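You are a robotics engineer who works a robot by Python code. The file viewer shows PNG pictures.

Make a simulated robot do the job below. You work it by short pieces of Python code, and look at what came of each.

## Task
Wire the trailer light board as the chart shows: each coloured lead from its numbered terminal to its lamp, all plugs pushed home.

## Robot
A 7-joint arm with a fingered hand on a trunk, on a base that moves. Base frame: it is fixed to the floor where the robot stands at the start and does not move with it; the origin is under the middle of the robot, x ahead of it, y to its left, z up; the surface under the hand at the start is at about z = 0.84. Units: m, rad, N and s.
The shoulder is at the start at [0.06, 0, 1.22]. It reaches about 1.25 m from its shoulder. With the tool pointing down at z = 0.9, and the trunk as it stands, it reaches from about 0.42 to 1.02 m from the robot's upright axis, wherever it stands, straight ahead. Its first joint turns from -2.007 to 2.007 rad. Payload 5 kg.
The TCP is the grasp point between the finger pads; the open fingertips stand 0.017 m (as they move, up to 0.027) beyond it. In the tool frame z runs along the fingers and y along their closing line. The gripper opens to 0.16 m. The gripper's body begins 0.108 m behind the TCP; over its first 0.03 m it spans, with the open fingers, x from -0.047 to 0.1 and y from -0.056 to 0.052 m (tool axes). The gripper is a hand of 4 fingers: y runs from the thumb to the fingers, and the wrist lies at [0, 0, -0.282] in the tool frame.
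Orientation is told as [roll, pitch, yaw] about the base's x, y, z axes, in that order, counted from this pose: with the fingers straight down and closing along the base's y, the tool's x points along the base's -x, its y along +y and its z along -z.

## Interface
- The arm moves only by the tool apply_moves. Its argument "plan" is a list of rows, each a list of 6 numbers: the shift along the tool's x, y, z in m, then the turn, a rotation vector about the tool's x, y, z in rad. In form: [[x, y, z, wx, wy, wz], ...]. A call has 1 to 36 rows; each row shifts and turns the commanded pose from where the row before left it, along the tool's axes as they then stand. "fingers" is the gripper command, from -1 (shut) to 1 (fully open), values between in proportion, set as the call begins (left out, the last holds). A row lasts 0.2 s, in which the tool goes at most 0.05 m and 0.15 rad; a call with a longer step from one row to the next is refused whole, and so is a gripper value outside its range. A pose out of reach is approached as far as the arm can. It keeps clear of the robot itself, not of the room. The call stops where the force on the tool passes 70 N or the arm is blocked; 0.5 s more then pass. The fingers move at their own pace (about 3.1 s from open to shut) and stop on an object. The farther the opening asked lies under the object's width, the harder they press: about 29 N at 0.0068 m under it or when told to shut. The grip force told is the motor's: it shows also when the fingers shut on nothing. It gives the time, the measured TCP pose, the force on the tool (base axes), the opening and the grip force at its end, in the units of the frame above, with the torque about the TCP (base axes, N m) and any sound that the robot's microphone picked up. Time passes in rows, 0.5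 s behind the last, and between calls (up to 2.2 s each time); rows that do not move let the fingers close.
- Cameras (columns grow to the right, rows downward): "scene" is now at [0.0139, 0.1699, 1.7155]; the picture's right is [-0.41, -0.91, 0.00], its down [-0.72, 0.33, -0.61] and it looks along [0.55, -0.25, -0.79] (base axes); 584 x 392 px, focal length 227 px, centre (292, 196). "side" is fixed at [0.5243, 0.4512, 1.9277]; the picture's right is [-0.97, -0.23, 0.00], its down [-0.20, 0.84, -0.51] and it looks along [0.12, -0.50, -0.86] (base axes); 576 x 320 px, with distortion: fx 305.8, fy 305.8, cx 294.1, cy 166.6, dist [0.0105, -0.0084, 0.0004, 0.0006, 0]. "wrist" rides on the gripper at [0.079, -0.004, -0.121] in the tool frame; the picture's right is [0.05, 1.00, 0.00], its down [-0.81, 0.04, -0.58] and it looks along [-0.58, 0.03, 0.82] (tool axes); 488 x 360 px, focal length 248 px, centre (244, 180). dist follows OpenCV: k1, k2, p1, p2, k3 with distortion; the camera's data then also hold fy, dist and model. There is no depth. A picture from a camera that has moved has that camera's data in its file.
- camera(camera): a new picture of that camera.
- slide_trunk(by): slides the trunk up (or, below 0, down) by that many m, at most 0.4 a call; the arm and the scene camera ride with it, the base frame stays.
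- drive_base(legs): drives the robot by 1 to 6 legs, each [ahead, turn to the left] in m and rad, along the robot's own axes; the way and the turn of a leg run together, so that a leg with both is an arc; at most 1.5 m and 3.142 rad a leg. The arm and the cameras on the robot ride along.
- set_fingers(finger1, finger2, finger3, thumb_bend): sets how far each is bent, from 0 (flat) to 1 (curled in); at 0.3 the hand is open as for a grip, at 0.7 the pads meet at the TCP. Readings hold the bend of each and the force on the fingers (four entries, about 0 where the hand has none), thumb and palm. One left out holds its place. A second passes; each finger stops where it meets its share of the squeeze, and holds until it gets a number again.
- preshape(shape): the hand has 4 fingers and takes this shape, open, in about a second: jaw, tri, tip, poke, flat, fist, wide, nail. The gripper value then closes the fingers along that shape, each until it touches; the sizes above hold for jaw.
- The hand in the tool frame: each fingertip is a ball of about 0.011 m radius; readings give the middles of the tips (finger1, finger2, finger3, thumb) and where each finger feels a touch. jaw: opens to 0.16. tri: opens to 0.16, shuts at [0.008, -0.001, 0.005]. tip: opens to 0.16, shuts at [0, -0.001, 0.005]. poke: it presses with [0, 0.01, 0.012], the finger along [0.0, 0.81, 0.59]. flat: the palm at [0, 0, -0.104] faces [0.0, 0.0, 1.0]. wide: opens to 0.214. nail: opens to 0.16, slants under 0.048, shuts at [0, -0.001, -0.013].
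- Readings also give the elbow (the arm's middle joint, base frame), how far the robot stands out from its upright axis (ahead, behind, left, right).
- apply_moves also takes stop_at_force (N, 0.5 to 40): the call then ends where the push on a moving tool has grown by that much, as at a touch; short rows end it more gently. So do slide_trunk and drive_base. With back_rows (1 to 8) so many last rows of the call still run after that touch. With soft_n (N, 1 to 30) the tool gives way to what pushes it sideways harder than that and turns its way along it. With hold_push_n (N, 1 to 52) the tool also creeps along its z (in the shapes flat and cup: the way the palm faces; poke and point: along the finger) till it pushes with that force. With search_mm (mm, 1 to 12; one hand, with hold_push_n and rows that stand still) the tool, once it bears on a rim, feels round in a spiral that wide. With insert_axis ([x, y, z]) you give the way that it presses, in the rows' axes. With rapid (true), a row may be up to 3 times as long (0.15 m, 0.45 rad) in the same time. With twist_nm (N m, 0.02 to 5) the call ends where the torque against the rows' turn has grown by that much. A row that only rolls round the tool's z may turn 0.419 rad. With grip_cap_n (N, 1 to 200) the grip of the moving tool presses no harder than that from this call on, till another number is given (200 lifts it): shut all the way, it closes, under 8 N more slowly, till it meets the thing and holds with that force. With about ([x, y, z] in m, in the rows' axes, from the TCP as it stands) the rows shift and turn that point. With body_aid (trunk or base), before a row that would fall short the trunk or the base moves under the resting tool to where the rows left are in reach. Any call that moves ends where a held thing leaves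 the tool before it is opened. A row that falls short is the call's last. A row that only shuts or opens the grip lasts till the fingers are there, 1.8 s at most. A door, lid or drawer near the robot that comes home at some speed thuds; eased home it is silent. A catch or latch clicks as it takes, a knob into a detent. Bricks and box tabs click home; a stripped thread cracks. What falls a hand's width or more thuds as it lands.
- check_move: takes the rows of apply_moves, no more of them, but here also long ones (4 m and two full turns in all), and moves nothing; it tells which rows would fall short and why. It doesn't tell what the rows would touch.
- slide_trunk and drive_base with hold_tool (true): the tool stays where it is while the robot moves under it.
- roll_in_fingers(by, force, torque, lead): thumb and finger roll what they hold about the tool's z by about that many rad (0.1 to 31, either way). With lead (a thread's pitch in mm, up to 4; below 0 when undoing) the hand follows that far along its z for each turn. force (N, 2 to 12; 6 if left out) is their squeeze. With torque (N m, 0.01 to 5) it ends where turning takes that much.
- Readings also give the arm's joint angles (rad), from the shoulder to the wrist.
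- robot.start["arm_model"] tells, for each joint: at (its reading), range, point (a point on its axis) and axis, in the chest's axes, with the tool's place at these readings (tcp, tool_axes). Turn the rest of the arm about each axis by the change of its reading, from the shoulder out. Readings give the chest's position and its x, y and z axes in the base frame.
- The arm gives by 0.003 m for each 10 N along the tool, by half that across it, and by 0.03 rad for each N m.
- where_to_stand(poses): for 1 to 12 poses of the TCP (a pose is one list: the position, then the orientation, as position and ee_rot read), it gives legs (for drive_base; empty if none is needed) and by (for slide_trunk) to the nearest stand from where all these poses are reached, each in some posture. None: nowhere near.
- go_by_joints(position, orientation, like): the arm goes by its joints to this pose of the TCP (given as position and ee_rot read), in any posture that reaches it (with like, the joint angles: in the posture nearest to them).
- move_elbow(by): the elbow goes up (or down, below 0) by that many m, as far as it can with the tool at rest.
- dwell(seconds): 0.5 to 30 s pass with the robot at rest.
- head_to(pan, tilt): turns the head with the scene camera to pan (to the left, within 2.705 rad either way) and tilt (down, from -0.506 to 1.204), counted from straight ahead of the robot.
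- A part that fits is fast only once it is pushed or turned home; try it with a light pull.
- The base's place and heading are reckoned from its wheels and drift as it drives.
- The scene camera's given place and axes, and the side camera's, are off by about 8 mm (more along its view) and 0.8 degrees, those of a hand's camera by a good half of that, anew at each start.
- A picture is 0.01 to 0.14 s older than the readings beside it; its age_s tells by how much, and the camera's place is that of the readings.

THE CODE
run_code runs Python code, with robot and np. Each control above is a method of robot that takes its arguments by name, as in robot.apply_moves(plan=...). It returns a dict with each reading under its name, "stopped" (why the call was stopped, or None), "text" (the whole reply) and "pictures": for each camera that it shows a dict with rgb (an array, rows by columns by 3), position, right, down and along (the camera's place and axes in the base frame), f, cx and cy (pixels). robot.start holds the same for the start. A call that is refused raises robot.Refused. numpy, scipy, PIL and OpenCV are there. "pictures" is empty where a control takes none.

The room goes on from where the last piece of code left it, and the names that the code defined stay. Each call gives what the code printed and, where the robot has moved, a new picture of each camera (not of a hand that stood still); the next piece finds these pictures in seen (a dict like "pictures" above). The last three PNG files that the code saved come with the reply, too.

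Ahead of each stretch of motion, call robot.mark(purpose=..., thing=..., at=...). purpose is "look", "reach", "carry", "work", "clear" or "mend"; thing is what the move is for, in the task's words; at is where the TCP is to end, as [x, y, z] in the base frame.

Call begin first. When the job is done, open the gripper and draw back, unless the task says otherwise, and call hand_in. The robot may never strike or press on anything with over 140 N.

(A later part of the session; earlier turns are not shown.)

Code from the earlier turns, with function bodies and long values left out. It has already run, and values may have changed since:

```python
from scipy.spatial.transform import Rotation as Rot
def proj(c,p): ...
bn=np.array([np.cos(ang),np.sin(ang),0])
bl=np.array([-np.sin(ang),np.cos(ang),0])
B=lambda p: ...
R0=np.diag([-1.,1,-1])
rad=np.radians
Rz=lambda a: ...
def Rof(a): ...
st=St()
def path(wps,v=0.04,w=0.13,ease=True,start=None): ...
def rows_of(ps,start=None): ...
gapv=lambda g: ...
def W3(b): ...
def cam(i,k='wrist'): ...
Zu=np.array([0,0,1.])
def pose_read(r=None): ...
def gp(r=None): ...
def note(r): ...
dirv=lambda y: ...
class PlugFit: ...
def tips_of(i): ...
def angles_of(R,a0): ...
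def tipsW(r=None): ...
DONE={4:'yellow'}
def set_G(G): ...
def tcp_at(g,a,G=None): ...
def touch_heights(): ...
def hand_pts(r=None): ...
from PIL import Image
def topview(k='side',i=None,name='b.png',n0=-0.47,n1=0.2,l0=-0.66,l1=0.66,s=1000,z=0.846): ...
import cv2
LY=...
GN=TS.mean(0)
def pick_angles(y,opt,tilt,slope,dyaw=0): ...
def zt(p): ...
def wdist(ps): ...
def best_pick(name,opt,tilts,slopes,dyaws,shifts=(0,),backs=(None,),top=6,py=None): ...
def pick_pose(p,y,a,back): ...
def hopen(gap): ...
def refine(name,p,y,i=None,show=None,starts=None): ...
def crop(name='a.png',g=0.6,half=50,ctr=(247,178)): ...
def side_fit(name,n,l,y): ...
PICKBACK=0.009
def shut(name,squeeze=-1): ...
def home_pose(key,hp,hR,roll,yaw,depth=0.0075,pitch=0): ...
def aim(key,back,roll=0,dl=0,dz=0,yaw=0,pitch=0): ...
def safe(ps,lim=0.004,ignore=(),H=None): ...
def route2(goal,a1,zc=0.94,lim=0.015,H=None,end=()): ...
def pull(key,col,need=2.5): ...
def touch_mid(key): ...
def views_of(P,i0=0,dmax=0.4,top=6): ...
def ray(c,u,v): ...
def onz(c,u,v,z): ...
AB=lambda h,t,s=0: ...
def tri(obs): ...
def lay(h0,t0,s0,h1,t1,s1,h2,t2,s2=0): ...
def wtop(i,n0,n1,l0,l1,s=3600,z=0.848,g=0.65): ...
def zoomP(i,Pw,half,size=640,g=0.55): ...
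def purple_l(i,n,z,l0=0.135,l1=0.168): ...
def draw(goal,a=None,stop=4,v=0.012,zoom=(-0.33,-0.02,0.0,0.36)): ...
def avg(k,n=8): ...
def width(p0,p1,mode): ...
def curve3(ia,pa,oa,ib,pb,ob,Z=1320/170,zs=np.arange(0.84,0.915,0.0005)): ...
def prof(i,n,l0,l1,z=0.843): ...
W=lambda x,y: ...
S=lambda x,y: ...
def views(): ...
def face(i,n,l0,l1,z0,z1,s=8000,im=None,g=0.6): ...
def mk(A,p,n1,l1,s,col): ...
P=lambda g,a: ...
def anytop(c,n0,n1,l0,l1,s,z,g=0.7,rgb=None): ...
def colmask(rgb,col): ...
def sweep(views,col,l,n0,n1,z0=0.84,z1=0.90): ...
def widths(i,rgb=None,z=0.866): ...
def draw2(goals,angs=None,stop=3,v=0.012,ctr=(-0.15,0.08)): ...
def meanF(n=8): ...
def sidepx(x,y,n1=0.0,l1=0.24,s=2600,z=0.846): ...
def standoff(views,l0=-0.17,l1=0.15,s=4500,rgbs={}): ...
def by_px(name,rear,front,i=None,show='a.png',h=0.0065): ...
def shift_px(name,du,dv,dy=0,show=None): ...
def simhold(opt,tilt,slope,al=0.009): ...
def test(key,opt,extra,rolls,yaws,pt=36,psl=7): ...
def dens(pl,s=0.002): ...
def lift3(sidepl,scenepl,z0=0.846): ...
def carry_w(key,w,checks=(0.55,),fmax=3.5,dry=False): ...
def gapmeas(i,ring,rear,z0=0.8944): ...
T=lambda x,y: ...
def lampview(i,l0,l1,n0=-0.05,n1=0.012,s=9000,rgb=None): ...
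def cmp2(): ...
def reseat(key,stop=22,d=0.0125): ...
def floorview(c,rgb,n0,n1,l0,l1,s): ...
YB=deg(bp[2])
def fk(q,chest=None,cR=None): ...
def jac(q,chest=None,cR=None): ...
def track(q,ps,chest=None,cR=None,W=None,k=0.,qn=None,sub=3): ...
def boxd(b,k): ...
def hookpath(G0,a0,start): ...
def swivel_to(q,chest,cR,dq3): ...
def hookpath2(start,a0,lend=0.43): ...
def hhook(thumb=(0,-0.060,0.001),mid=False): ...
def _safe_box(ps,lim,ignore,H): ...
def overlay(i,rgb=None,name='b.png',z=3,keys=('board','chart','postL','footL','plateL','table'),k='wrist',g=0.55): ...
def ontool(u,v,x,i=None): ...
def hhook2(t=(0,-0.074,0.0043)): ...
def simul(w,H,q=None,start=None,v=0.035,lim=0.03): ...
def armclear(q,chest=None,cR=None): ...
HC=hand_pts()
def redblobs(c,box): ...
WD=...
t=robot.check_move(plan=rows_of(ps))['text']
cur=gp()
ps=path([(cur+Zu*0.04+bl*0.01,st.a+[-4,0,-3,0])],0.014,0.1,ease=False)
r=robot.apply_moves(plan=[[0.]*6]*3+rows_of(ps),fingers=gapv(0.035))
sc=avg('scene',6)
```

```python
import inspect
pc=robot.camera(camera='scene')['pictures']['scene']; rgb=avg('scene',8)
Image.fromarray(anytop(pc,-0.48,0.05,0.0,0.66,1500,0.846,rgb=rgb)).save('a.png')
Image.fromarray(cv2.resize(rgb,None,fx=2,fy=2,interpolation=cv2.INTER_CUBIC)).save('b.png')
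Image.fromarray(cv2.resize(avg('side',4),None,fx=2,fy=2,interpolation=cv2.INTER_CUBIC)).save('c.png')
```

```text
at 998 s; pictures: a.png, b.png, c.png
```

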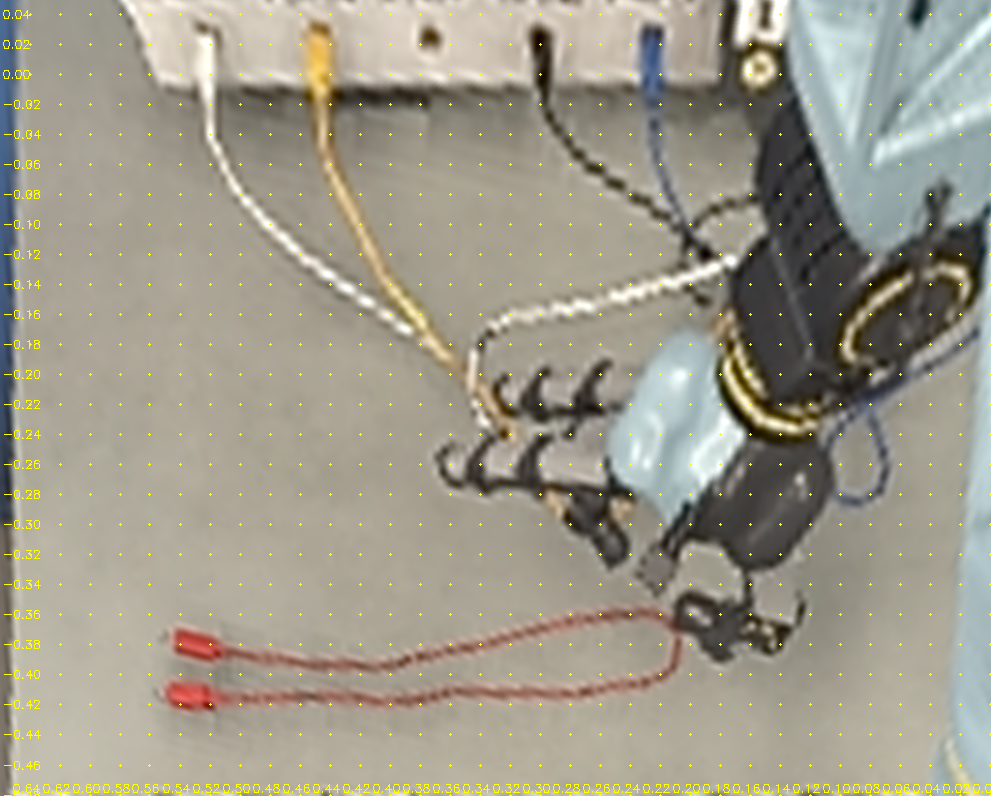

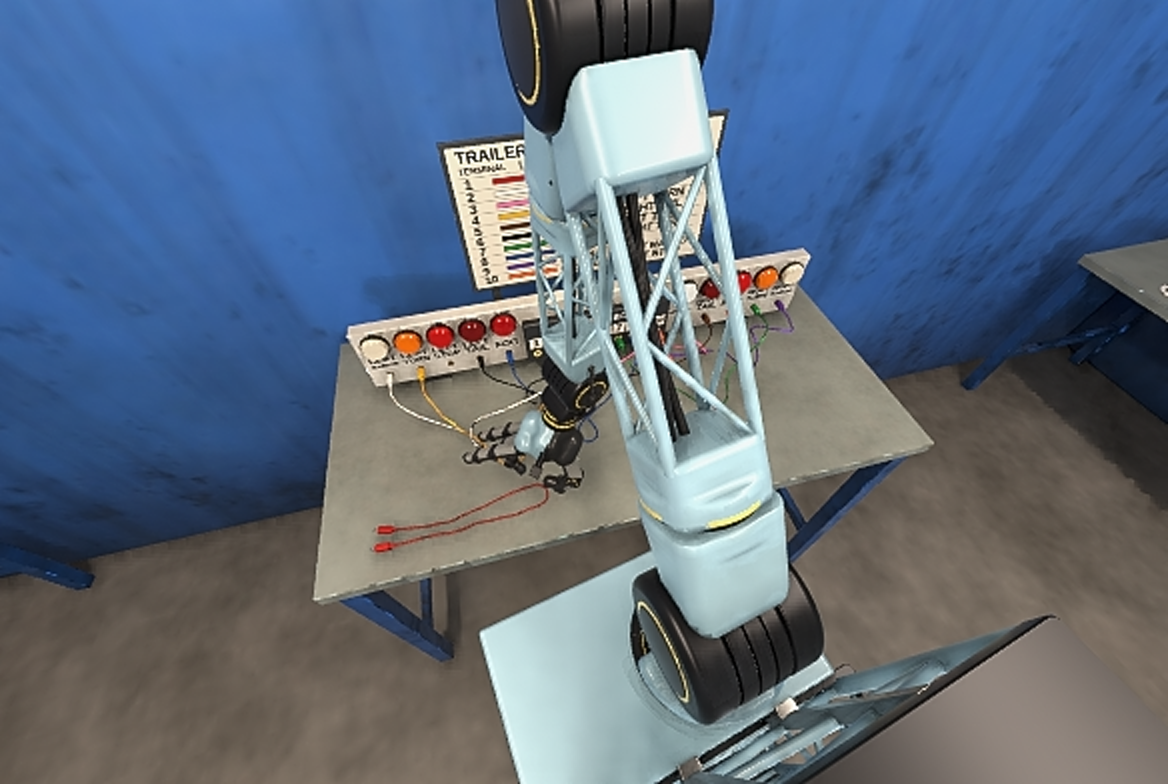

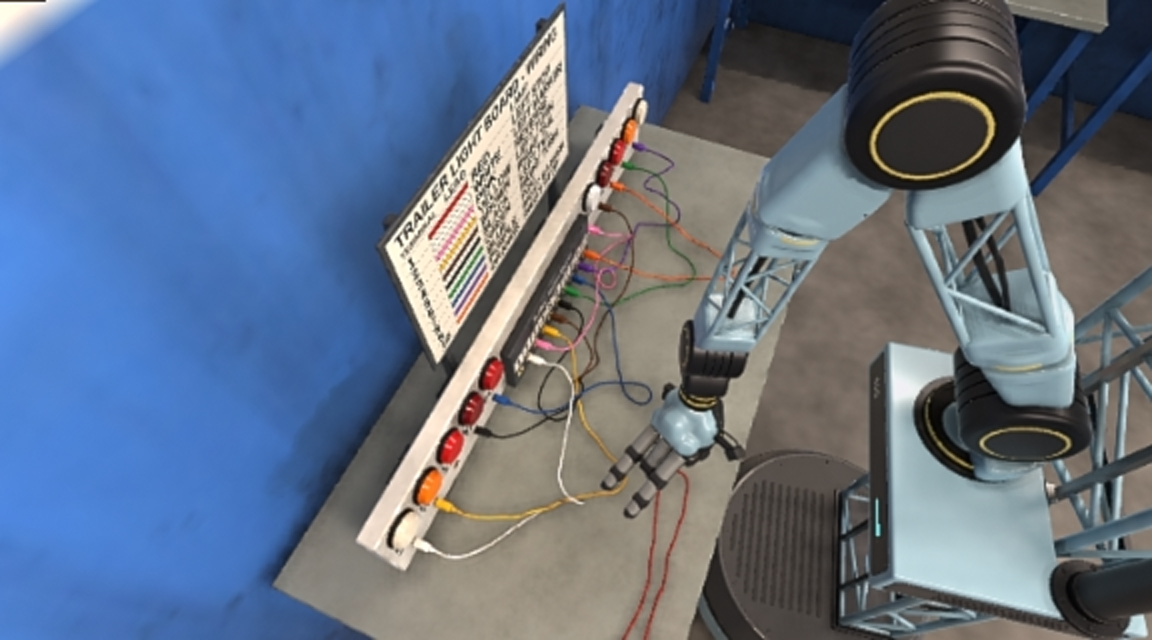

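```python
for k in ['RTAIL','RSTOP','RTURN']: DONE[k]={'RTAIL':'brown','RSTOP':'orange','RTURN':'green'}[k]
D0=dict(DONE)
HOPEN=hopen(0.021)
for nm in ['red1','red2']:
    print(nm); best_pick(nm,'B',(34,38),(6,9,12),(-4,0,4),shifts=(-0.002,0,0.002))
```

```text
red1
(0.0015, 34, 12, 4, 0.002, None, {'f2-red2': 1.5})
(0.0014, 34, 12, 0, 0.002, None, {'f2-red2': 1.4})
(0.0014, 38, 12, 4, 0.002, None, {'f2-red2': 1.4})
(0.0013, 34, 12, -4, 0.002, None, {'f2-red2': 1.3})
(0.0013, 38, 12, -4, 0.002, None, {'f2-red2': 1.3})
(0.0013, 38, 12, 0, 0.002, None, {'f2-red2': 1.3})
red2
(-0.0118, 34, 6, -4, -0.002, None, {'th-red1': -11.8, 'th2-red1': -7.2})
(-0.0118, 34, 6, -4, 0, None, {'th-red1': -11.8, 'th2-red1': -5.4})
(-0.0118, 34, 6, -4, 0.002, None, {'th-red1': -11.8, 'th2-red1': -3.5})
(-0.0118, 34, 6, 0, -0.002, None, {'th-red1': -11.8, 'th2-red1': -6.8})
(-0.0118, 34, 6, 0, 0, None, {'th-red1': -11.8, 'th2-red1': -4.9})
(-0.0118, 34, 6, 0, 0.002, None, {'th-red1': -11.8, 'th2-red1': -3.0})
at 998 s; pictures: none, as the robot has not moved
```

```python
st.pick=dict(opt='B',tilt=36,slope=10,dyaw=0); st.thing='red lead'
p,y=LY['red1']; a=pick_angles(y,**st.pick); g=pick_pose(p,y,a,PICKBACK)+Zu*0.028
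print(a, st.a)
set_G(GN); w=route2(g,a,zc=0.925); print([(B(x).round(3),np.round(aa)) for x,aa in w])
ps,Q=simul(w,HOPEN)
print(robot.check_move(plan=rows_of(path(w,0.045,0.14)))['text'][:400])
```

```text
[-104.7295  -36.       10.9897    3.    ] [-43.8309 -13.      12.       3.    ]
via (0.5, 0.5, 0.04) wrist dist 0.393 {}
[(array([-0.337,  0.375,  0.925]), array([-74., -24.,  11.,   3.])), (array([-0.397,  0.52 ,  0.884]), array([-105.,  -36.,   11.,    3.]))]
13 {'chart': 0.311, 'board': 0.291, 'wall': 0.487, 'lampsL': 0.274, 'postL': 0.322} [-0.65  0.74  0.03  2.45  2.88  0.71 -2.01] min q4 2.42
    {'th2-table': (25, 12), 'th-table': (26, 12), 'f2-red2': (26, 12), 'th-red1': (20, 12), 'f2-red1': (30, 12)}
every row is in reach
fingertips at the last pose, as now bent (base frame): [[0.576, 0.369, 0.931], [0.484, 0.373, 0.889], [0.57, 0.32, 0.897], [0.429, 0.389, 0.876]]
at 998 s; pictures: scene, wrist, side
```

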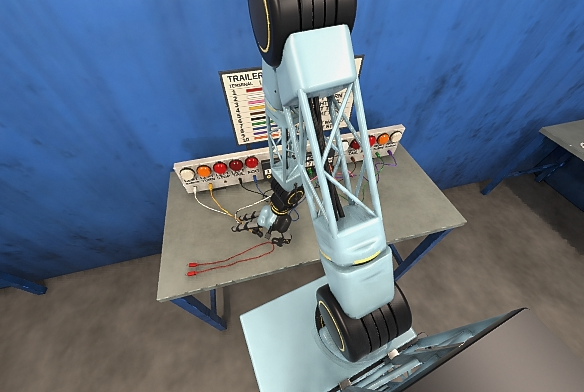

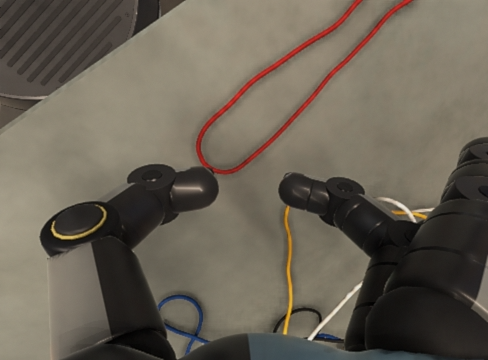

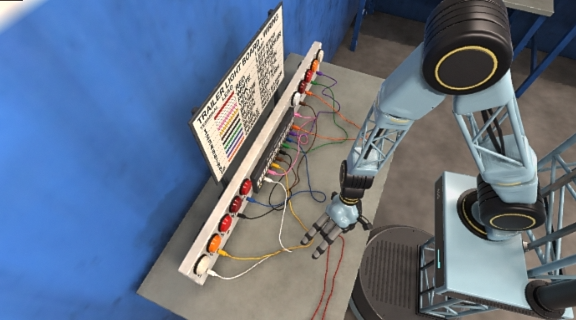

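```python
am=robot.start['arm_model']; 
print([j['range'] for j in (am['joints'] if 'joints' in am else am)] if True else '')
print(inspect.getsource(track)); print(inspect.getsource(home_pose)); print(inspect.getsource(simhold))
```

```text
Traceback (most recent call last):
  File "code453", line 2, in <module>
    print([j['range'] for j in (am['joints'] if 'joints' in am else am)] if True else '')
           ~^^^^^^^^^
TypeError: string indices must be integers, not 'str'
at 998 s; pictures: none, as the robot has not moved
```

```python
hp,hR=simhold('B',36,10)
pe,Re=home_pose(1,hp,hR,-13,-4.5,depth=-0.014)
ae=angles_of(Re,np.array([-190,-36,20,3.])); print(ae)
ge=pe+Re@GN
g0=pick_pose(p,y,a,PICKBACK)
mid=(g0+ge)/2; mid[2]=0.93
W=w+[(g0,a),(g0+Zu*0.025,a),(mid,(a+ae)/2),(ge,ae)]
ps=path(W,0.05,0.15,ease=False); Q=track(np.array(st.r['joint angles']),ps)
for q in Q[::2]: print(q.round(2))
print(len(ps), wdist(ps))
print(robot.check_move(plan=rows_of(ps))['text'][:800])
```

```text
[-195.0689  -36.0393   13.9894    3.    ]
[-0.07  0.55 -0.01  2.46  1.37  0.4  -1.97]
[-0.13  0.57  0.09  2.42  1.67  0.39 -1.83]
[-0.33  0.61  0.08  2.45  2.28  0.47 -1.97]
[-0.62  0.71  0.04  2.46  2.84  0.68 -2.01]
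[-0.62  0.69  0.02  2.48  2.91  0.69 -1.99]
[-0.58  0.64 -0.05  2.51  3.07  0.68 -1.93]
[-0.55  0.62 -0.13  2.49  3.22  0.64 -1.87]
[-0.53  0.65 -0.22  2.43  3.4   0.57 -1.83]
[-0.53  0.71 -0.33  2.31  3.61  0.45 -1.82]
[-0.58  0.84 -0.51  2.14  3.87  0.27 -1.82]
19 0.3814617045382333
every row is in reach
fingertips at the last pose, as now bent (base frame): [[0.704, -0.149, 0.958], [0.709, -0.059, 0.912], [0.655, -0.144, 0.924], [0.725, -0.004, 0.896]]
at 998 s; pictures: scene, wrist, side
```

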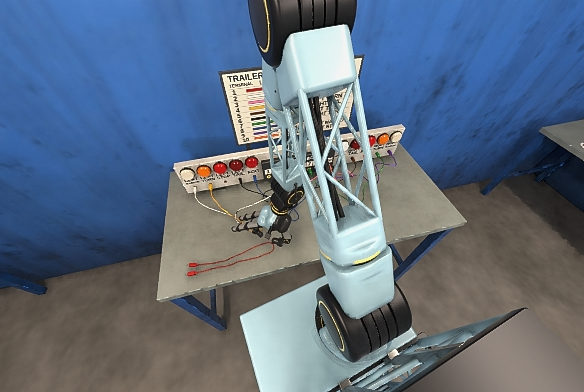

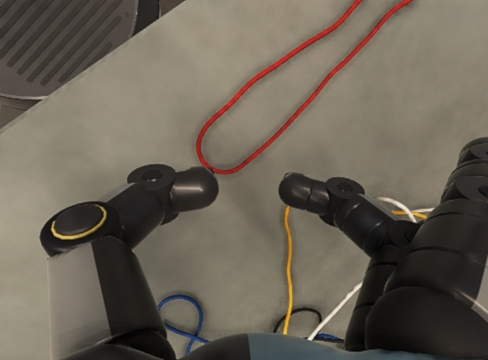

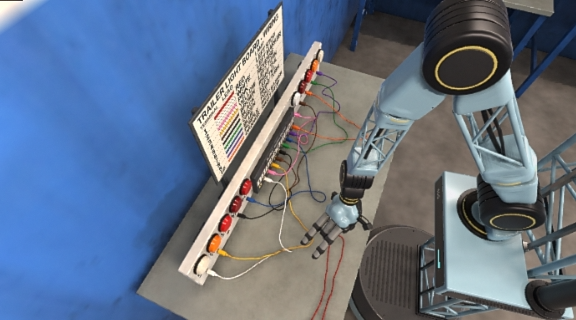

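```python
for r in st.log[::12]:
    if 'joint angles' in r: print(round(r.get('time',0)) if 'time' in r else '', B(np.array(r['position'])).round(2), np.round(r['joint angles'],2))
print(st.r.keys())
```

```text
[-0.17  0.2   1.08] [0.04 0.31 0.01 2.13 0.29 0.58 0.44]
 [-0.1   0.16  0.88] [-1.05  1.25 -1.    2.02  0.77  0.29  2.43]
 [-0.07  0.16  0.89] [-1.17  1.55 -1.19  1.88  0.69  0.52  2.56]
 [-0.07  0.06  0.9 ] [-0.61  1.08 -0.75  2.33 -0.01 -0.86  2.29]
 [-0.05  0.42  0.85] [-1.27  1.36 -0.91  1.92  0.38 -0.2   2.4 ]
 [-0.06  0.44  0.85] [-1.36  1.6  -1.17  1.59  0.58  0.6   2.66]
 [-0.03  0.43  0.88] [-1.03  1.09 -0.69  1.91  0.55 -0.28  2.04]
 [-0.08 -0.1   0.85] [-0.33  1.03 -0.69  2.03 -0.37 -0.02  2.93]
 [-0.24  0.43  0.85] [-0.68  0.92 -0.54  2.17 -1.28 -0.95  1.68]
 [-0.22 -0.02  0.87] [-0.92  1.36 -1.16  2.2  -1.95 -0.61  2.58]
 [-0.33  0.37  0.85] [-0.51  0.93 -0.18  1.84  0.41  1.03  1.9 ]
 [-0.06 -0.08  0.9 ] [ 1.25  0.99  0.77  2.04 -2.62 -0.04  0.38]
 [-0.35  0.19  0.85] [ 0.73  1.34  1.08  2.06 -1.    1.34  2.78]
 [-0.05  0.09  0.89] [-0.38  0.81 -0.44  2.14  0.59 -0.29  1.26]
 [-0.05  0.11  0.89] [-0.7   0.97 -0.67  2.15  0.64 -0.33  1.38]
 [-0.17  0.29  0.85] [-0.91  0.97 -0.62  2.36 -0.07 -0.65  2.11]
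 [-0.1   0.15  0.85] [-0.5   0.86 -0.48  2.12 -0.03 -0.05  1.98]
 [-0.12  0.17  1.03] [-1.23  1.17 -1.26  2.    0.37  0.65  2.66]
 [-0.08  0.11  0.91] [-0.85  1.01 -0.85  2.15  0.37 -0.11  1.82]
 [-0.15 -0.28  0.87] [-0.01  1.07 -0.85  1.78  0.67  0.67  1.99]
 [-0.14 -0.48  0.85] [ 0.17  1.23 -0.85  1.69  0.96  0.18  1.61]
 [-0.21 -0.38  0.85] [ 0.93  0.83  0.14  2.1  -2.37  0.46  1.33]
 [-0.32 -0.26  0.88] [ 0.3   1.03 -0.62  1.73 -2.86 -1.16  0.64]
 [-0.03 -0.22  0.89] [ 0.12  1.09 -0.8   1.97 -0.92 -1.1   2.59]
 [-0.02 -0.43  0.89] [ 1.18  0.98  0.33  1.71 -0.98 -0.28  1.75]
 [-0.03 -0.36  0.89] [ 1.18  0.96  0.43  1.84 -0.48 -0.3   1.26]
 [-0.02 -0.29  0.9 ] [ 1.16  0.92  0.53  1.88  0.13 -0.12  0.72]
 [0.1  0.48 1.14] [-0.56  1.   -0.64  0.86  0.5   1.29 -1.32]
 [0.16 0.37 0.84] [-0.44  1.42 -0.88  0.84  1.06  1.17 -1.67]
dict_keys(['stopped', 'text', 't', 'position', 'ee_rot', 'force', 'moment', 'finger_gap', 'grasp_force', 'shape', 'bend', 'finger forces', 'fingertips', 'joint angles', 'elbow', "joints allow a turn about the tool's z of", 'trunk travel left (down, up)', 'robot x, y, heading', 'stands out', 'chest position', 'chest axes', 'head pan, tilt', 'pictures'])
at 998 s; pictures: none, as the robot has not moved
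```

```python
q0=np.array(st.r['joint angles'])
def tp(g,a): return (g-Rof(a)@GN,Rof(a))
gh=g0+Zu*0.05
qg=track(np.array([-0.65,0.74,0.03,2.45,2.88-np.pi,-0.71,-2.01+np.pi]),[tp(gh,a)]*3)[-1]; print(qg.round(2))
ps=[]
for t in np.linspace(0,1,21)[1:]:
    P_,R_,_,_=fk(q0*(1-t)+qg*t); ps.append((P_,R_))
aa=st.a
for P_,R_ in ps[::2]:
    aa=angles_of(R_,aa); print(B(P_+R_@GN).round(3),aa.round())
print(safe(ps,0.03,(),hopen(0.035)))
Q=track(q0,ps); print(Q[::2].round(2))
```

```text
[-0.64  0.68  0.04  2.46 -0.28 -0.67  1.15]
[-0.362  0.218  0.906] [-46. -12.   8.   3.]
[-0.368  0.215  0.894] [-52.  -9.   2.   3.]
[-0.364  0.217  0.886] [-58.  -4.  -1.   3.]
[-0.353  0.227  0.881] [-64.   1.   0.   3.]
[-0.339  0.248  0.878] [-70.   4.   4.   3.]
[-0.327  0.281  0.877] [-75.   3.  10.   3.]
[-0.321  0.325  0.879] [-81.  -1.  16.   3.]
[-0.325  0.377  0.884] [-89.  -9.  20.   3.]
[-0.343  0.434  0.89 ] [-96. -20.  20.   3.]
[-0.375  0.492  0.9  ] [-103.  -31.   15.    3.]
{'th-table': (0.0163, 13), 'th2-table': (0.0148, 13)}
[[-0.07  0.55 -0.06  2.5   1.29  0.34 -2.03]
 [-0.21  0.57 -0.14  2.5   1.22  0.27 -1.79]
 [-0.32  0.59 -0.18  2.49  1.24  0.19 -1.63]
 [-0.27  0.59 -0.05  2.49  1.41  0.03 -1.64]
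 [ 0.02  0.64  0.33  2.49  1.23 -0.26 -1.35]
 [ 0.09  0.69  0.49  2.48  1.07 -0.42 -1.06]
 [ 0.14  0.76  0.62  2.48  0.93 -0.55 -0.82]
 [ 0.19  0.84  0.75  2.47  0.81 -0.67 -0.6 ]
 [ 0.22  0.94  0.87  2.47  0.69 -0.75 -0.42]
 [ 0.25  1.07  0.98  2.47  0.59 -0.81 -0.26]]
at 998 s; pictures: none, as the robot has not moved
```

```python
print(st.r['ee_rot'],st.r['position'])
for h in (0.035,0.045,0.055):
    gh=g0+Zu*h; qg=track(qg,[tp(gh,a)]*3)[-1]
    ps=[fk(q0*(1-t)+qg*t)[:2] for t in np.linspace(0,1,41)[1:]]
    print(h,safe(ps,0.05,(),hopen(0.035)))
```

```text
[0.268, 0.22, -0.713] [0.4453, 0.0844, 0.901]
0.035 {'th-table': (0.0057, 28), 'th2-table': (0.0042, 28), 'f2-table': (0.0236, 17), 'f3-table': (0.0323, 12), 'f1-table': (0.032, 14), 'th-red2': (0.031, 36), 'th2-red1': (0.0284, 37), 'th-red1': (0.02, 37), 'th2-red2': (0.0468, 36), 'f2-red2': (0.0337, 38), 'f2-red1': (0.0408, 39)}
0.045 {'th-table': (0.0128, 27), 'th2-table': (0.0113, 27), 'f2-table': (0.0279, 16), 'f3-table': (0.0357, 11), 'f1-table': (0.0361, 13), 'th-red2': (0.0374, 36), 'th-red1': (0.0288, 37), 'th2-red1': (0.0343, 36), 'f2-red2': (0.0433, 38), 'f2-red1': (0.0497, 39)}
0.055 {'th-table': (0.0196, 26), 'th2-table': (0.0181, 26), 'f2-table': (0.0321, 15), 'f3-table': (0.039, 11), 'f1-table': (0.0401, 13), 'th-red1': (0.0379, 37), 'th-red2': (0.0445, 36), 'th2-red1': (0.041, 36)}
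at 998 s; pictures: none, as the robot has not moved
```

```python
chk=Rot.from_matrix(pose_read(st.r)[1]@R0.T).as_euler('xyz'); print(chk, st.r['ee_rot'])
assert np.abs(chk-np.array(st.r['ee_rot'])).max()<0.01
gh=g0+Zu*0.06; Pt,Rt=tp(gh,a); qg=track(qg,[(Pt,Rt)]*3)[-1]
eo=Rot.from_matrix(Rt@R0.T).as_euler('xyz'); print(Pt,eo,qg.round(2))
robot.mark(purpose='reach',thing='red lead',at=[float(x) for x in tp(g0,a)[0]])
r=robot.go_by_joints(position=[float(x) for x in Pt],orientation=[float(x) for x in eo],like=[float(x) for x in qg])
st.a=np.array(a); note(r); print(r['text'][:300])
p,y=LY['red1']; PlugFit(st.i,p,Rz(rad(y)),tips_of(st.i),half=45).show(p,Rz(rad(y)),'a.png',g=0.6)
```

```text
[ 0.268  0.22  -0.713] [0.268, 0.22, -0.713]
[0.4608 0.3896 0.9059] [ 0.2879  0.6151 -1.6902] [-0.64  0.66  0.04  2.47 -0.28 -0.65  1.16]
[347] t 1004.9 stop None | G [0.4553 0.3838 0.9171] B [-0.396   0.5204  0.9171] angerr [-0.09  0.09  0.03] read-cam [-1.1  1.2 -1.7] F [-0.7, 1.2, 0.1] M [0.01, -0.01, -0.01] gap 0.0353 gf 0.1 ff [0.0, 0.0, 0.1, 0.1, 0.0, 0.0]
    q [-0.654, 0.653, 0.028, 2.47, -0.288, -0.644, 1.171] elb [0.3264, 0.2056, 1.5879]
t: 1004.9
position: [0.4603, 0.3911, 0.9057]
ee_rot: [0.286, 0.61, -1.689]
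force: [-0.7, 1.2, 0.1]
moment: [0.01, -0.01, -0.01]
finger_gap: 0.0353
grasp_force: 0.1
shape: nail
bend: [0.01, 0.66, 0.01, 0.51]
finger forces: [0.0, 0.0, 0.1, 0.1, 0.0, 0.0]
fingertips: [[0.03, 0.125, -0.0149], [0.0001, 0
at 1005 s; pictures: scene, wrist, side, a.png
```

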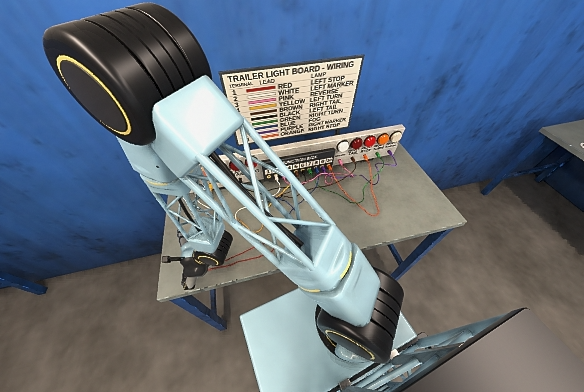

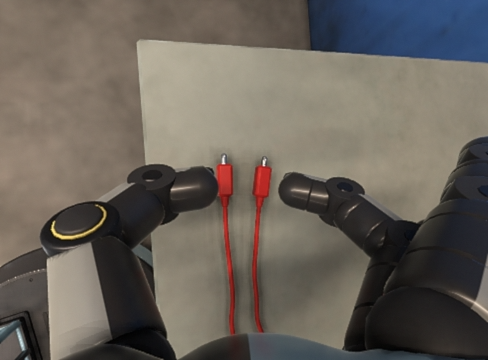

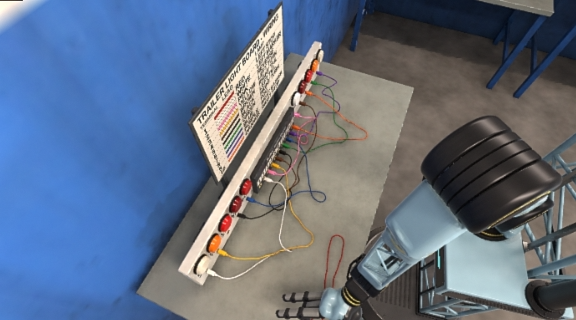

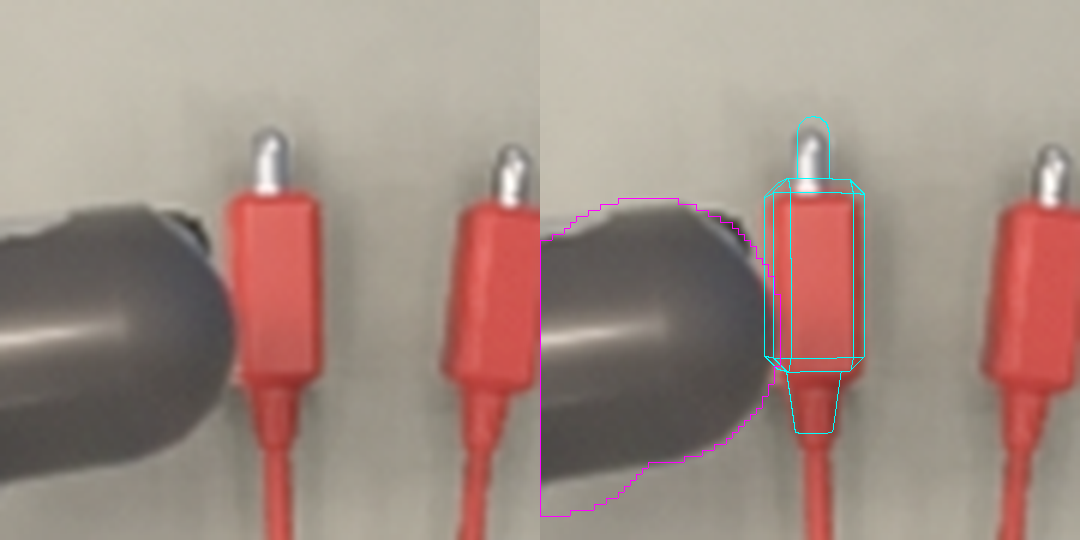

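```python
shift_px('red1',-0.2,2.6,1.5)
refine('red1',*LY['red1'],show='a.png')
print(proj(cam(st.i),LY['red2'][0]))
refine('red2',*LY['red2'],show='b.png')
HOPEN=hopen(0.021)
best_pick('red1','B',(34,36,38),(6,9,12),(0,),shifts=(0,0.001,0.002))
```

```text
red1 [-0.3963  0.5267  0.8458] 77.5
red1 B [-0.3964  0.527   0.8458] yaw 77.8 cost 8551 moved mm [-0.1  0.2  0. ]
[261.7263 180.7275]
red2 B [-0.3618  0.5231  0.846 ] yaw 68.9 cost 6920 moved mm [ 0.2 -0.9  0. ]
(0.0016, 34, 12, 0, 0.002, None, {'f2-red2': 1.6})
(0.0015, 36, 12, 0, 0.002, None, {'f2-red2': 1.5})
(0.0015, 38, 12, 0, 0.002, None, {'f2-red2': 1.5})
(0.001, 34, 12, 0, 0.001, None, {'f2-red2': 1.0})
(0.001, 36, 12, 0, 0.001, None, {'f2-red2': 1.0})
(0.001, 38, 12, 0, 0.001, None, {'f2-red2': 1.0})
at 1005 s; pictures: a.png, b.png
```

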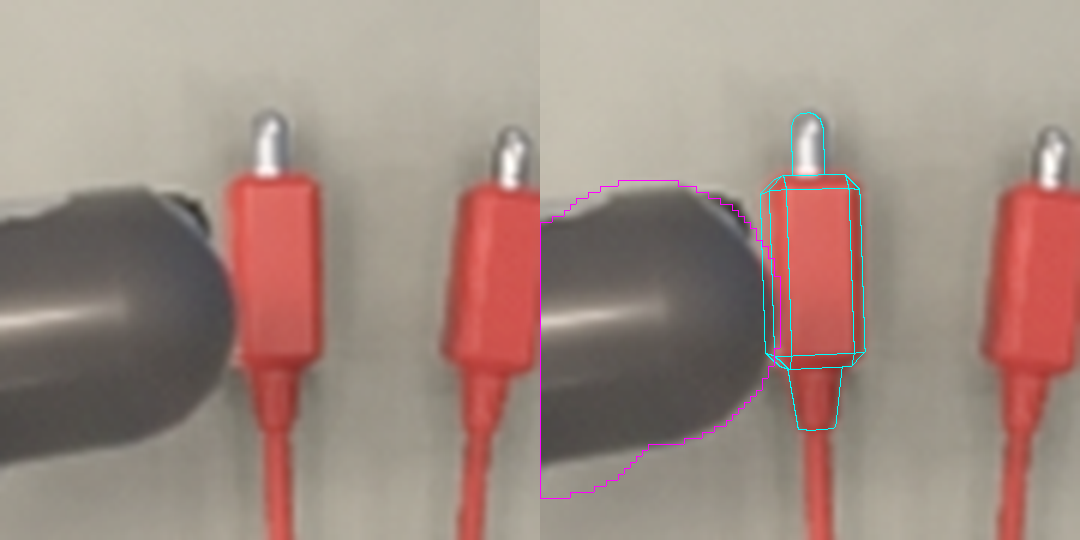

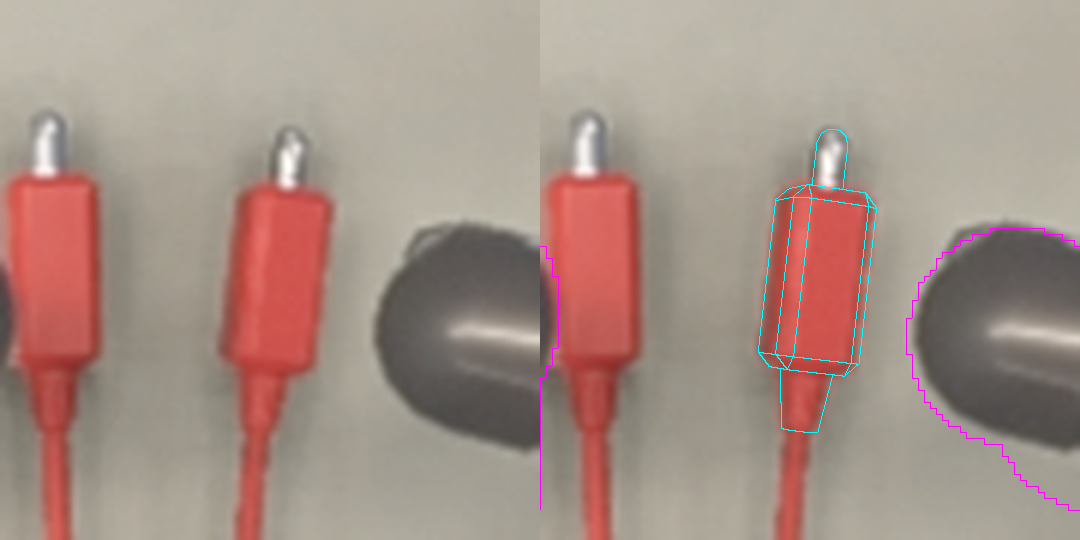

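```python
def pickup2(name,gap=0.021,stop=3,ignore=(),lim=0.0,shift=0):
    p,y=LY[name]; set_G(GN); a=pick_angles(y,**st.pick); ign=(name,'th-table','f2-table','th2-table')+tuple(ignore)
    g=pick_pose(p,y,a,PICKBACK)+shift*dirv(y+st.pick['dyaw']+90)
    ps=path([(g+Zu*0.018,a),(g+Zu*0.004,a)],0.012,0.06,ease=False); n=len(ps)
    ps+=[(ps[-1][0]-[0,0,0.0013*j],ps[-1][1]) for j in range(1,11)]
    bad=safe(ps[:n+3],lim,ign,hopen(gap))
    if bad: print('NOT MOVED',bad); raise SystemExit
    robot.mark(purpose='reach',thing=st.thing,at=[float(x) for x in g-Rof(a)@GN])
    r=robot.apply_moves(plan=rows_of(ps),stop_at_force=stop,fingers=gapv(gap)); st.a=np.array(a); note(r)
    th=(tipsW()[:,2]-zt(p)); d=gp()-g
    print('   tip heights mm',(th*1e3).round(1),'touch z',touch_heights(),'zt',round(zt(p),4),'off along,across mm',round(d@dirv(y)*1e3,1),round(d@dirv(y+90)*1e3,1))
    if not r['stopped'] or th[3]>0.017: print('NOT CLOSED'); crop(); raise SystemExit
    shut(name)
st.pick=dict(opt='B',tilt=36,slope=10,dyaw=0)
pickup2('red1',shift=0.001,lim=-0.001); crop()
```

```text
[348] t 1008.0 stop stopped in row 6: the force on the tool changed by as much as was asked; the commanded pose now lies on the row's line, as far along as the tool got | G [0.4538 0.38   0.8584] B [-0.3968  0.5164  0.8584] angerr [ 0.24 -0.07  0.15] read-cam [-0.8  0.1  0.7] F [0.3, 0.8, 1.8] M [-0.01, -0.03, -0.01] gap 0.0209 gf 0.0 ff [0.0, 1.5, 0.0, 0.0, 0.1, 0.1]
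    q [-0.651, 0.803, 0.01, 2.436, -0.305, -0.761, 1.127] elb [0.3664, 0.2336, 1.5306]
    ['touch: [-, [-0.0061, 0.023, -0.0019], -, -]', "stopped in row 6: the force on the tool changed by as much as was asked; the commanded pose now lies on the row's line, as far along as the tool got"]
   tip heights mm [67.6 24.2 30.6 15.4] touch z [None, 0.8521, None, None] zt 0.8393 off along,across mm -1.5 -1.0
[349] t 1010.6 stop None | G [0.4529 0.3796 0.8589] B [-0.3977  0.5158  0.8589] angerr [ 0.1  -0.06  0.11] read-cam [0.3 1.6 1.4] F [-0.7, 0.1, 3.2] M [-0.02, 0.03, -0.01] gap 0.1252 gf 24.7 ff [0.0, 25.7, 0.1, 0.1, 23.7, 0.0]
    q [-0.649, 0.801, 0.012, 2.436, -0.309, -0.759, 1.131] elb [0.3702, 0.235, 1.5363]
    ['mean force: [-0.43, -0.2, 3.28]', 'touch: [-, [-0.0012, 0.0047, -0.0028], -, [-0.0055, -0.0083, -0.0018]]']
   tips [0.0001, 0.0114, -0.0119] [0.0001, -0.0174, -0.0126] behind centre mm 10.7
held: shift mm [-0.5  0.2 -0.2] rot [0.1 1.4 0.9] cost 19480 [20165, 20757, 20164, 20752, 20183] tips mid in plug mm [-10.2   1.   10.5]
   plug roll,pitch,yaw [-9.9  1.6 78.5] pinch square to 77.8
at 1011 s; pictures: scene, wrist, side, a.png
```

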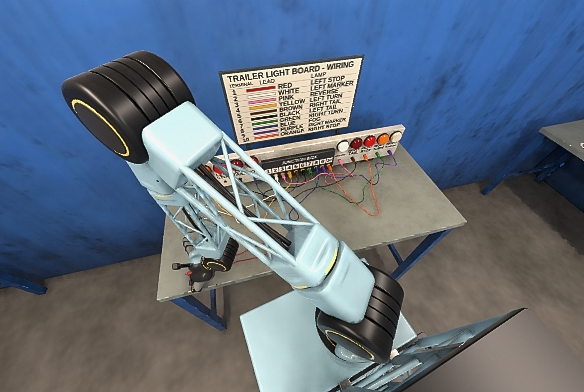

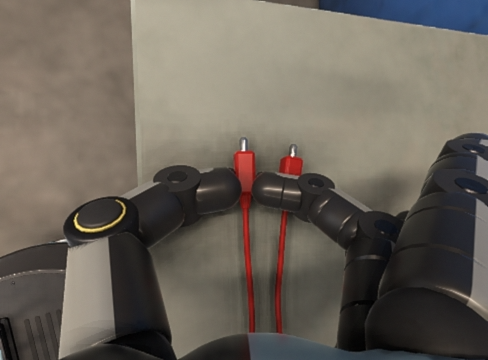

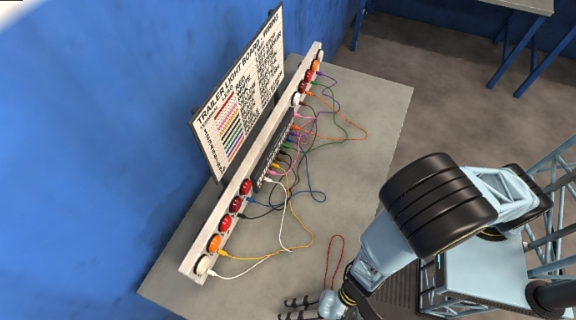

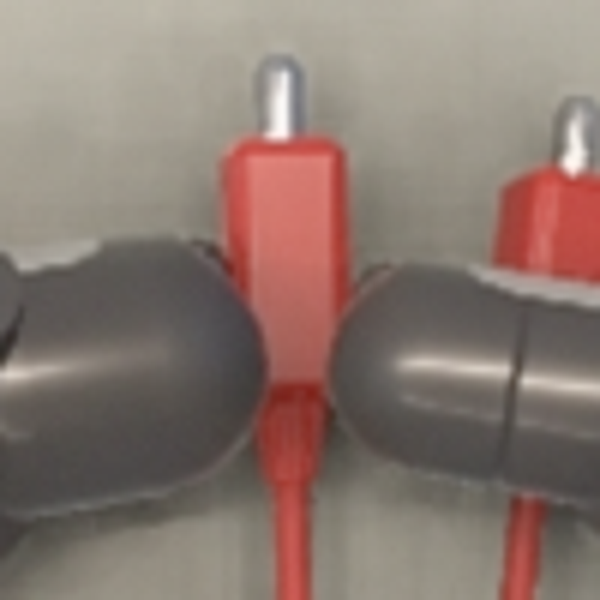

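```python
def th_of(r):
    P_,R_=pose_read(r); return [None if t is None else round(float((P_+R_@np.array(t))[2]-zt(P_))*1e3,1) for t in r['touch']]
prev=None
for r in st.log:
    if r.get('touch') and r['grasp_force']>15 and r['position'][2]<0.865 and r['touch'][1] is not None and r['touch'][3] is not None:
        P_,R_=pose_read(r); t=np.array(r['fingertips']); tm=P_+R_@((t[1]+t[3])/2)
        print(r['t'],r['grasp_force'],th_of(r),'tips mid h',round((tm[2]-zt(P_))*1e3,1),'sep',round((t[1][1]-t[3][1])*1e3,1),r['touch'][1],r['touch'][3],np.round(r['ee_rot'],2))
print(touch_heights())
```

```text
154.5 24.9 [None, 14.6, None, 11.7] tips mid h 18.3 sep 28.2 [0.0005, 0.0051, -0.0079] [0.0012, -0.0084, -0.0071] [ 0.17 -0.59 -2.39]
185.3 23.4 [None, 13.7, None, 8.2] tips mid h 16.8 sep 28.2 [0.0011, 0.0045, -0.0063] [-0.0028, -0.0085, -0.0044] [0.17 0.58 2.2 ]
205.2 23.2 [None, 14.0, None, 9.6] tips mid h 17.8 sep 30.5 [0.0004, 0.0048, -0.0067] [-0.002, -0.0093, -0.0058] [0.2  0.59 1.55]
211.0 23.4 [None, 20.8, None, 19.0] tips mid h 26.5 sep 30.5 [-0.0011, 0.005, -0.0053] [-0.0004, -0.0087, -0.0053] [ 0.19  0.59 -1.67]
213.4 23.0 [None, 19.4, None, 18.0] tips mid h 26.4 sep 30.5 [-0.0022, 0.0047, -0.0046] [-0.0016, -0.0083, -0.005] [ 0.19  0.59 -1.67]
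216.3 23.1 [None, 12.4, None, 9.6] tips mid h 18.7 sep 30.5 [-0.0009, 0.0048, -0.0045] [-0.0024, -0.0088, -0.0049] [ 0.2   0.59 -1.44]
227.2 23.6 [None, 13.2, None, 10.8] tips mid h 16.4 sep 30.6 [0.0008, 0.0052, -0.0088] [0.0018, -0.0078, -0.0091] [ 0.2  -0.68  1.86]
257.2 26.4 [None, 13.4, None, 10.5] tips mid h 19.4 sep 29.1 [0.0001, 0.0042, -0.0039] [0.0023, -0.0081, -0.004] [ 0.17 -0.6  -2.03]
297.0 23.2 [None, 13.7, None, 7.9] tips mid h 19.3 sep 29.5 [0.0008, 0.0052, -0.0056] [0.0023, -0.0079, -0.0024] [ 0.21 -0.59  2.76]
329.5 22.4 [None, 13.1, None, 11.2] tips mid h 18.1 sep 28.9 [0.0018, 0.0044, -0.0065] [0.0011, -0.0087, -0.006] [ 0.17 -0.59  2.67]
367.9 22.7 [None, 15.3, None, 10.6] tips mid h 18.4 sep 28.7 [0.0011, 0.0061, -0.0088] [0.003, -0.0065, -0.0066] [ 0.18 -0.6   2.93]
404.8 22.7 [None, 18.0, None, 13.0] tips mid h 17.5 sep 30.3 [0.0013, 0.0062, -0.0118] [-0.0029, -0.0067, -0.0106] [0.16 0.59 0.82]
433.8 24.3 [None, 11.4, None, 7.1] tips mid h 16.0 sep 28.7 [0.0001, 0.0051, -0.0056] [-0.0033, -0.0081, -0.0054] [0.21 0.58 2.71]
507.4 25.5 [None, 14.0, None, 9.0] tips mid h 17.8 sep 28.5 [0.0002, 0.0053, -0.0057] [-0.0031, -0.0084, -0.005] [ 0.23  0.67 -2.86]
704.5 20.0 [None, 11.3, None, 5.9] tips mid h 15.8 sep 28.6 [-0.0007, 0.0044, -0.0061] [-0.0043, -0.0081, -0.0049] [0.22 0.66 1.82]
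730.5 25.3 [None, 13.2, None, 9.0] tips mid h 17.1 sep 28.6 [-0.0004, 0.0059, -0.0063] [0.0033, -0.008, -0.0064] [ 0.2  -0.59 -1.95]
736.0 24.9 [None, 12.3, None, 11.1] tips mid h 17.8 sep 27.3 [0.0005, 0.0045, -0.0055] [0.0016, -0.0079, -0.0063] [ 0.12 -0.57 -1.47]
746.2 24.9 [None, 10.6, None, 8.2] tips mid h 15.3 sep 29.0 [0.0008, 0.0049, -0.0056] [0.0016, -0.0076, -0.006] [ 0.22 -0.59 -1.61]
773.2 22.1 [None, 13.2, None, 9.9] tips mid h 18.9 sep 28.4 [-0.0011, 0.0049, -0.0048] [-0.0011, -0.007, -0.0037] [0.27 0.63 0.01]
803.3 23.3 [None, 12.0, None, 8.0] tips mid h 17.1 sep 28.1 [-0.0004, 0.0057, -0.005] [-0.0029, -0.007, -0.0047] [0.22 0.62 1.51]
839.6 21.8 [None, 12.5, None, 7.3] tips mid h 15.6 sep 28.7 [0.0004, 0.0057, -0.0076] [-0.0023, -0.0081, -0.0061] [0.22 0.61 1.86]
873.0 15.3 [None, 14.9, None, 9.8] tips mid h 18.9 sep 28.8 [0.0002, 0.0056, -0.0062] [-0.0042, -0.007, -0.0059] [0.22 0.62 0.69]
1010.6 24.7 [None, 14.0, None, 7.7] tips mid h 20.3 sep 28.8 [-0.0012, 0.0047, -0.0028] [-0.0055, -0.0083, -0.0018] [ 0.29  0.62 -1.66]
[None, 0.8519, None, 0.8456]
at 1011 s; pictures: none, as the robot has not moved
```

```python
st.soff=np.zeros(3); print(st.G, B(gp()))
g,a1=aim(1,0.014,roll=-13,yaw=-4.5,dz=0.002); print(a1,st.a)
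a0=st.a.copy(); cur=gp()
w=[(cur+Zu*0.028,a0),(W3([-0.27,0.45,0.93]),a0*0.55+a1*0.45),(W3([-0.13,0.25,0.935]),a0*0.1+a1*0.9),(g-bn*0.022+Zu*0.008,a1),(g,a1)]
ps,Q=simul(w,hand_pts()); print(wdist(ps)); print(Q[::4].round(2))
carry_w(1,w,checks=(),dry=True)
topview('side',name='b.png',n0=-0.47,n1=0.1,l0=-0.1,l1=0.62,s=1500)
```

```text
[ 0.0203 -0.0046  0.0164] [-0.3949  0.5494  0.8472]
[-196.0159  -37.8085   14.0447    3.    ] [-102.9559  -36.       10.9897    3.    ]
22 {'chart': 0.221, 'board': 0.184, 'wall': 0.397, 'lampsL': 0.166, 'postL': 0.233} [-0.55  0.83 -0.47  2.16  0.79 -0.32  1.27] min q4 2.16
    {'f2-table': (26, 0), 'f3-table': (29, 0), 'th-table': (18, 0), 'th2-table': (16, 0), 'f1-jbox': (28, 21), 'f2-red2': (19, 0), 'f2-plug2': (15, 21), 'th-plugFOG': (21, 21), 'th2-plugFOG': (19, 21)}
0.38510771581277564
[[-0.64  0.76  0.01  2.45 -0.32 -0.74  1.14]
 [-0.69  0.62 -0.04  2.5  -0.05 -0.66  1.22]
 [-0.76  0.6  -0.15  2.48  0.3  -0.61  1.26]
 [-0.8   0.62 -0.29  2.43  0.62 -0.52  1.26]
 [-0.75  0.69 -0.45  2.33  0.83 -0.39  1.23]
 [-0.55  0.81 -0.46  2.18  0.79 -0.34  1.27]]
NOT MOVED 19 {} every row is in reach
fingertips at the last pose, as now bent (base frame): [[0.702, -0.142, 0.959], [0.71, -0.04, 0.912], [0.658, -0.134, 0.919], [0.718, -0.013, 0.904]] 0.3850822488315136
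at 1011 s; pictures: scene, wrist, side, b.png
```

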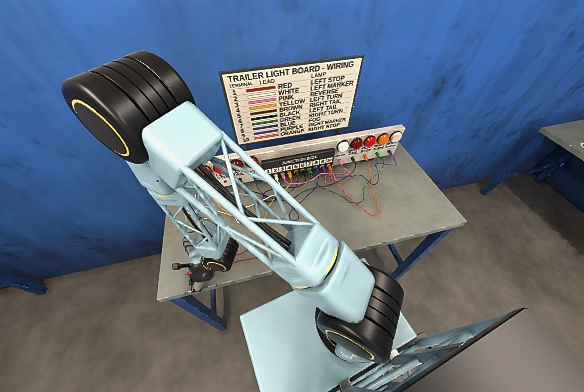

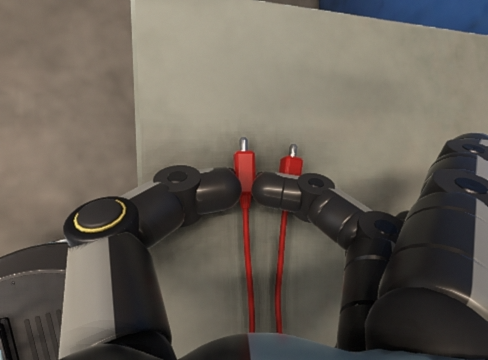

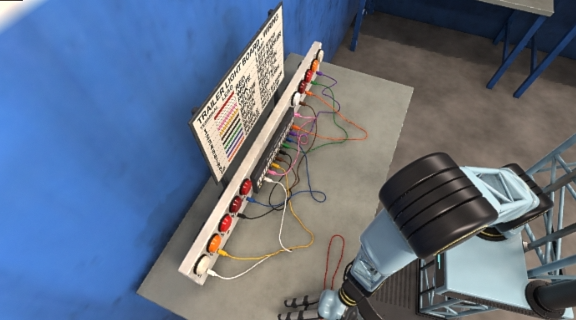

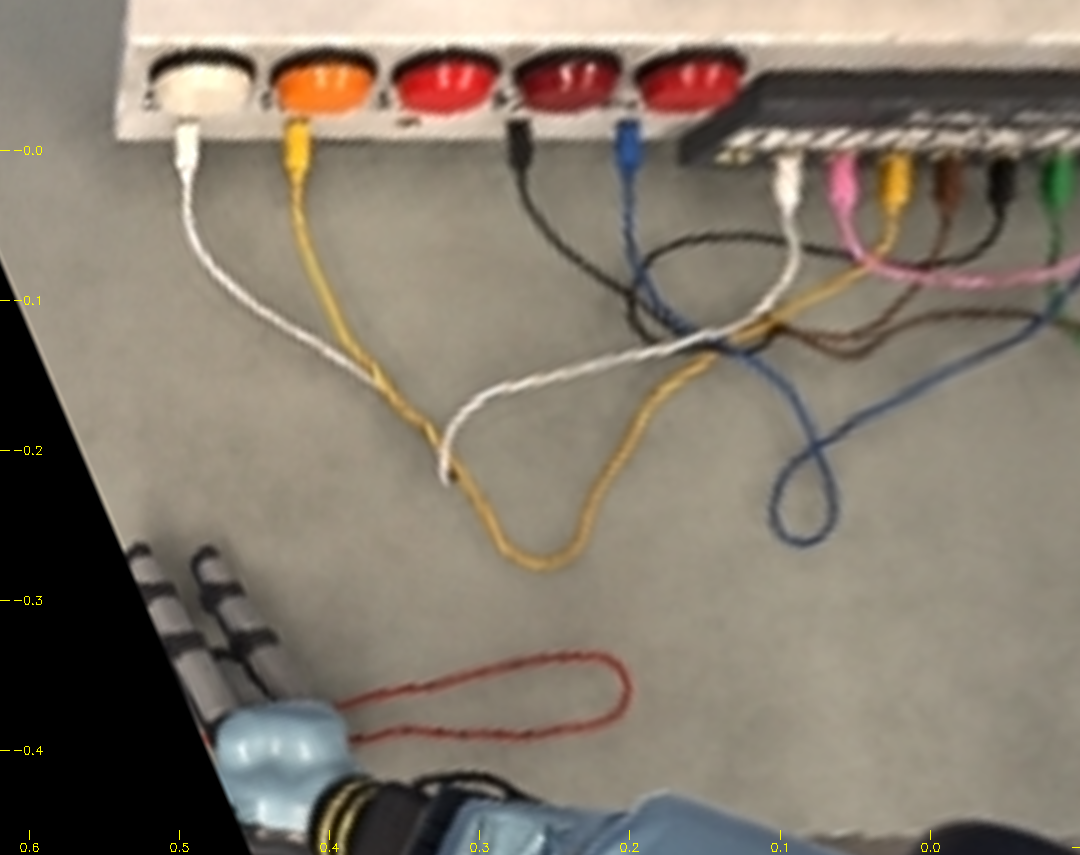

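```python
w=[(cur+Zu*0.028,a0),(W3([-0.28,0.45,0.935]),a0*0.55+a1*0.45),(W3([-0.13,0.25,0.94]),a0*0.1+a1*0.9),(g-bn*0.022+Zu*0.01,a1),(g,a1)]
carry_w(1,w,checks=())
```

```text
rows to 19 of 19 force [-0.2, 0.6, 0.2] grip 24.3
[350] t 1014.9 stop None | G [ 0.7462 -0.0416  0.8979] B [-0.0368  0.1509  0.8979] angerr [-0.16 -0.01 -0.41] read-cam [-0.7  1.8  0.2] F [-0.2, 0.6, 0.2] M [0.02, -0.01, -0.04] gap 0.126 gf 24.3 ff [0.0, 24.6, 0.0, 0.0, 22.8, 0.1]
    q [-0.546, 0.82, -0.461, 2.161, 0.822, -0.328, 1.237] elb [0.4051, 0.1868, 1.5305]
    ['mean force: [0.49, -0.2, -0.34]', 'touch: [-, [-0.0028, 0.0042, -0.0035], -, [-0.0034, -0.0098, -0.0017]]']
   arc 1 l,z mm [-0.6  0. ] R 9.7 inliers 11 of 16
held: shift mm [ 0.3  0.2 -0.6] rot [-0.4 -0.1 -0.9] cost 9741 [10429, 10417, 10656] tips mid in plug mm [-10.6   0.8  11.1]
pin tip from 1: n -14.4 l -2.0 z 2.8 mm; roll,pitch,yaw [-13.5  -0.3  -5.7]
at 1015 s; pictures: scene, wrist, side, a.png
```

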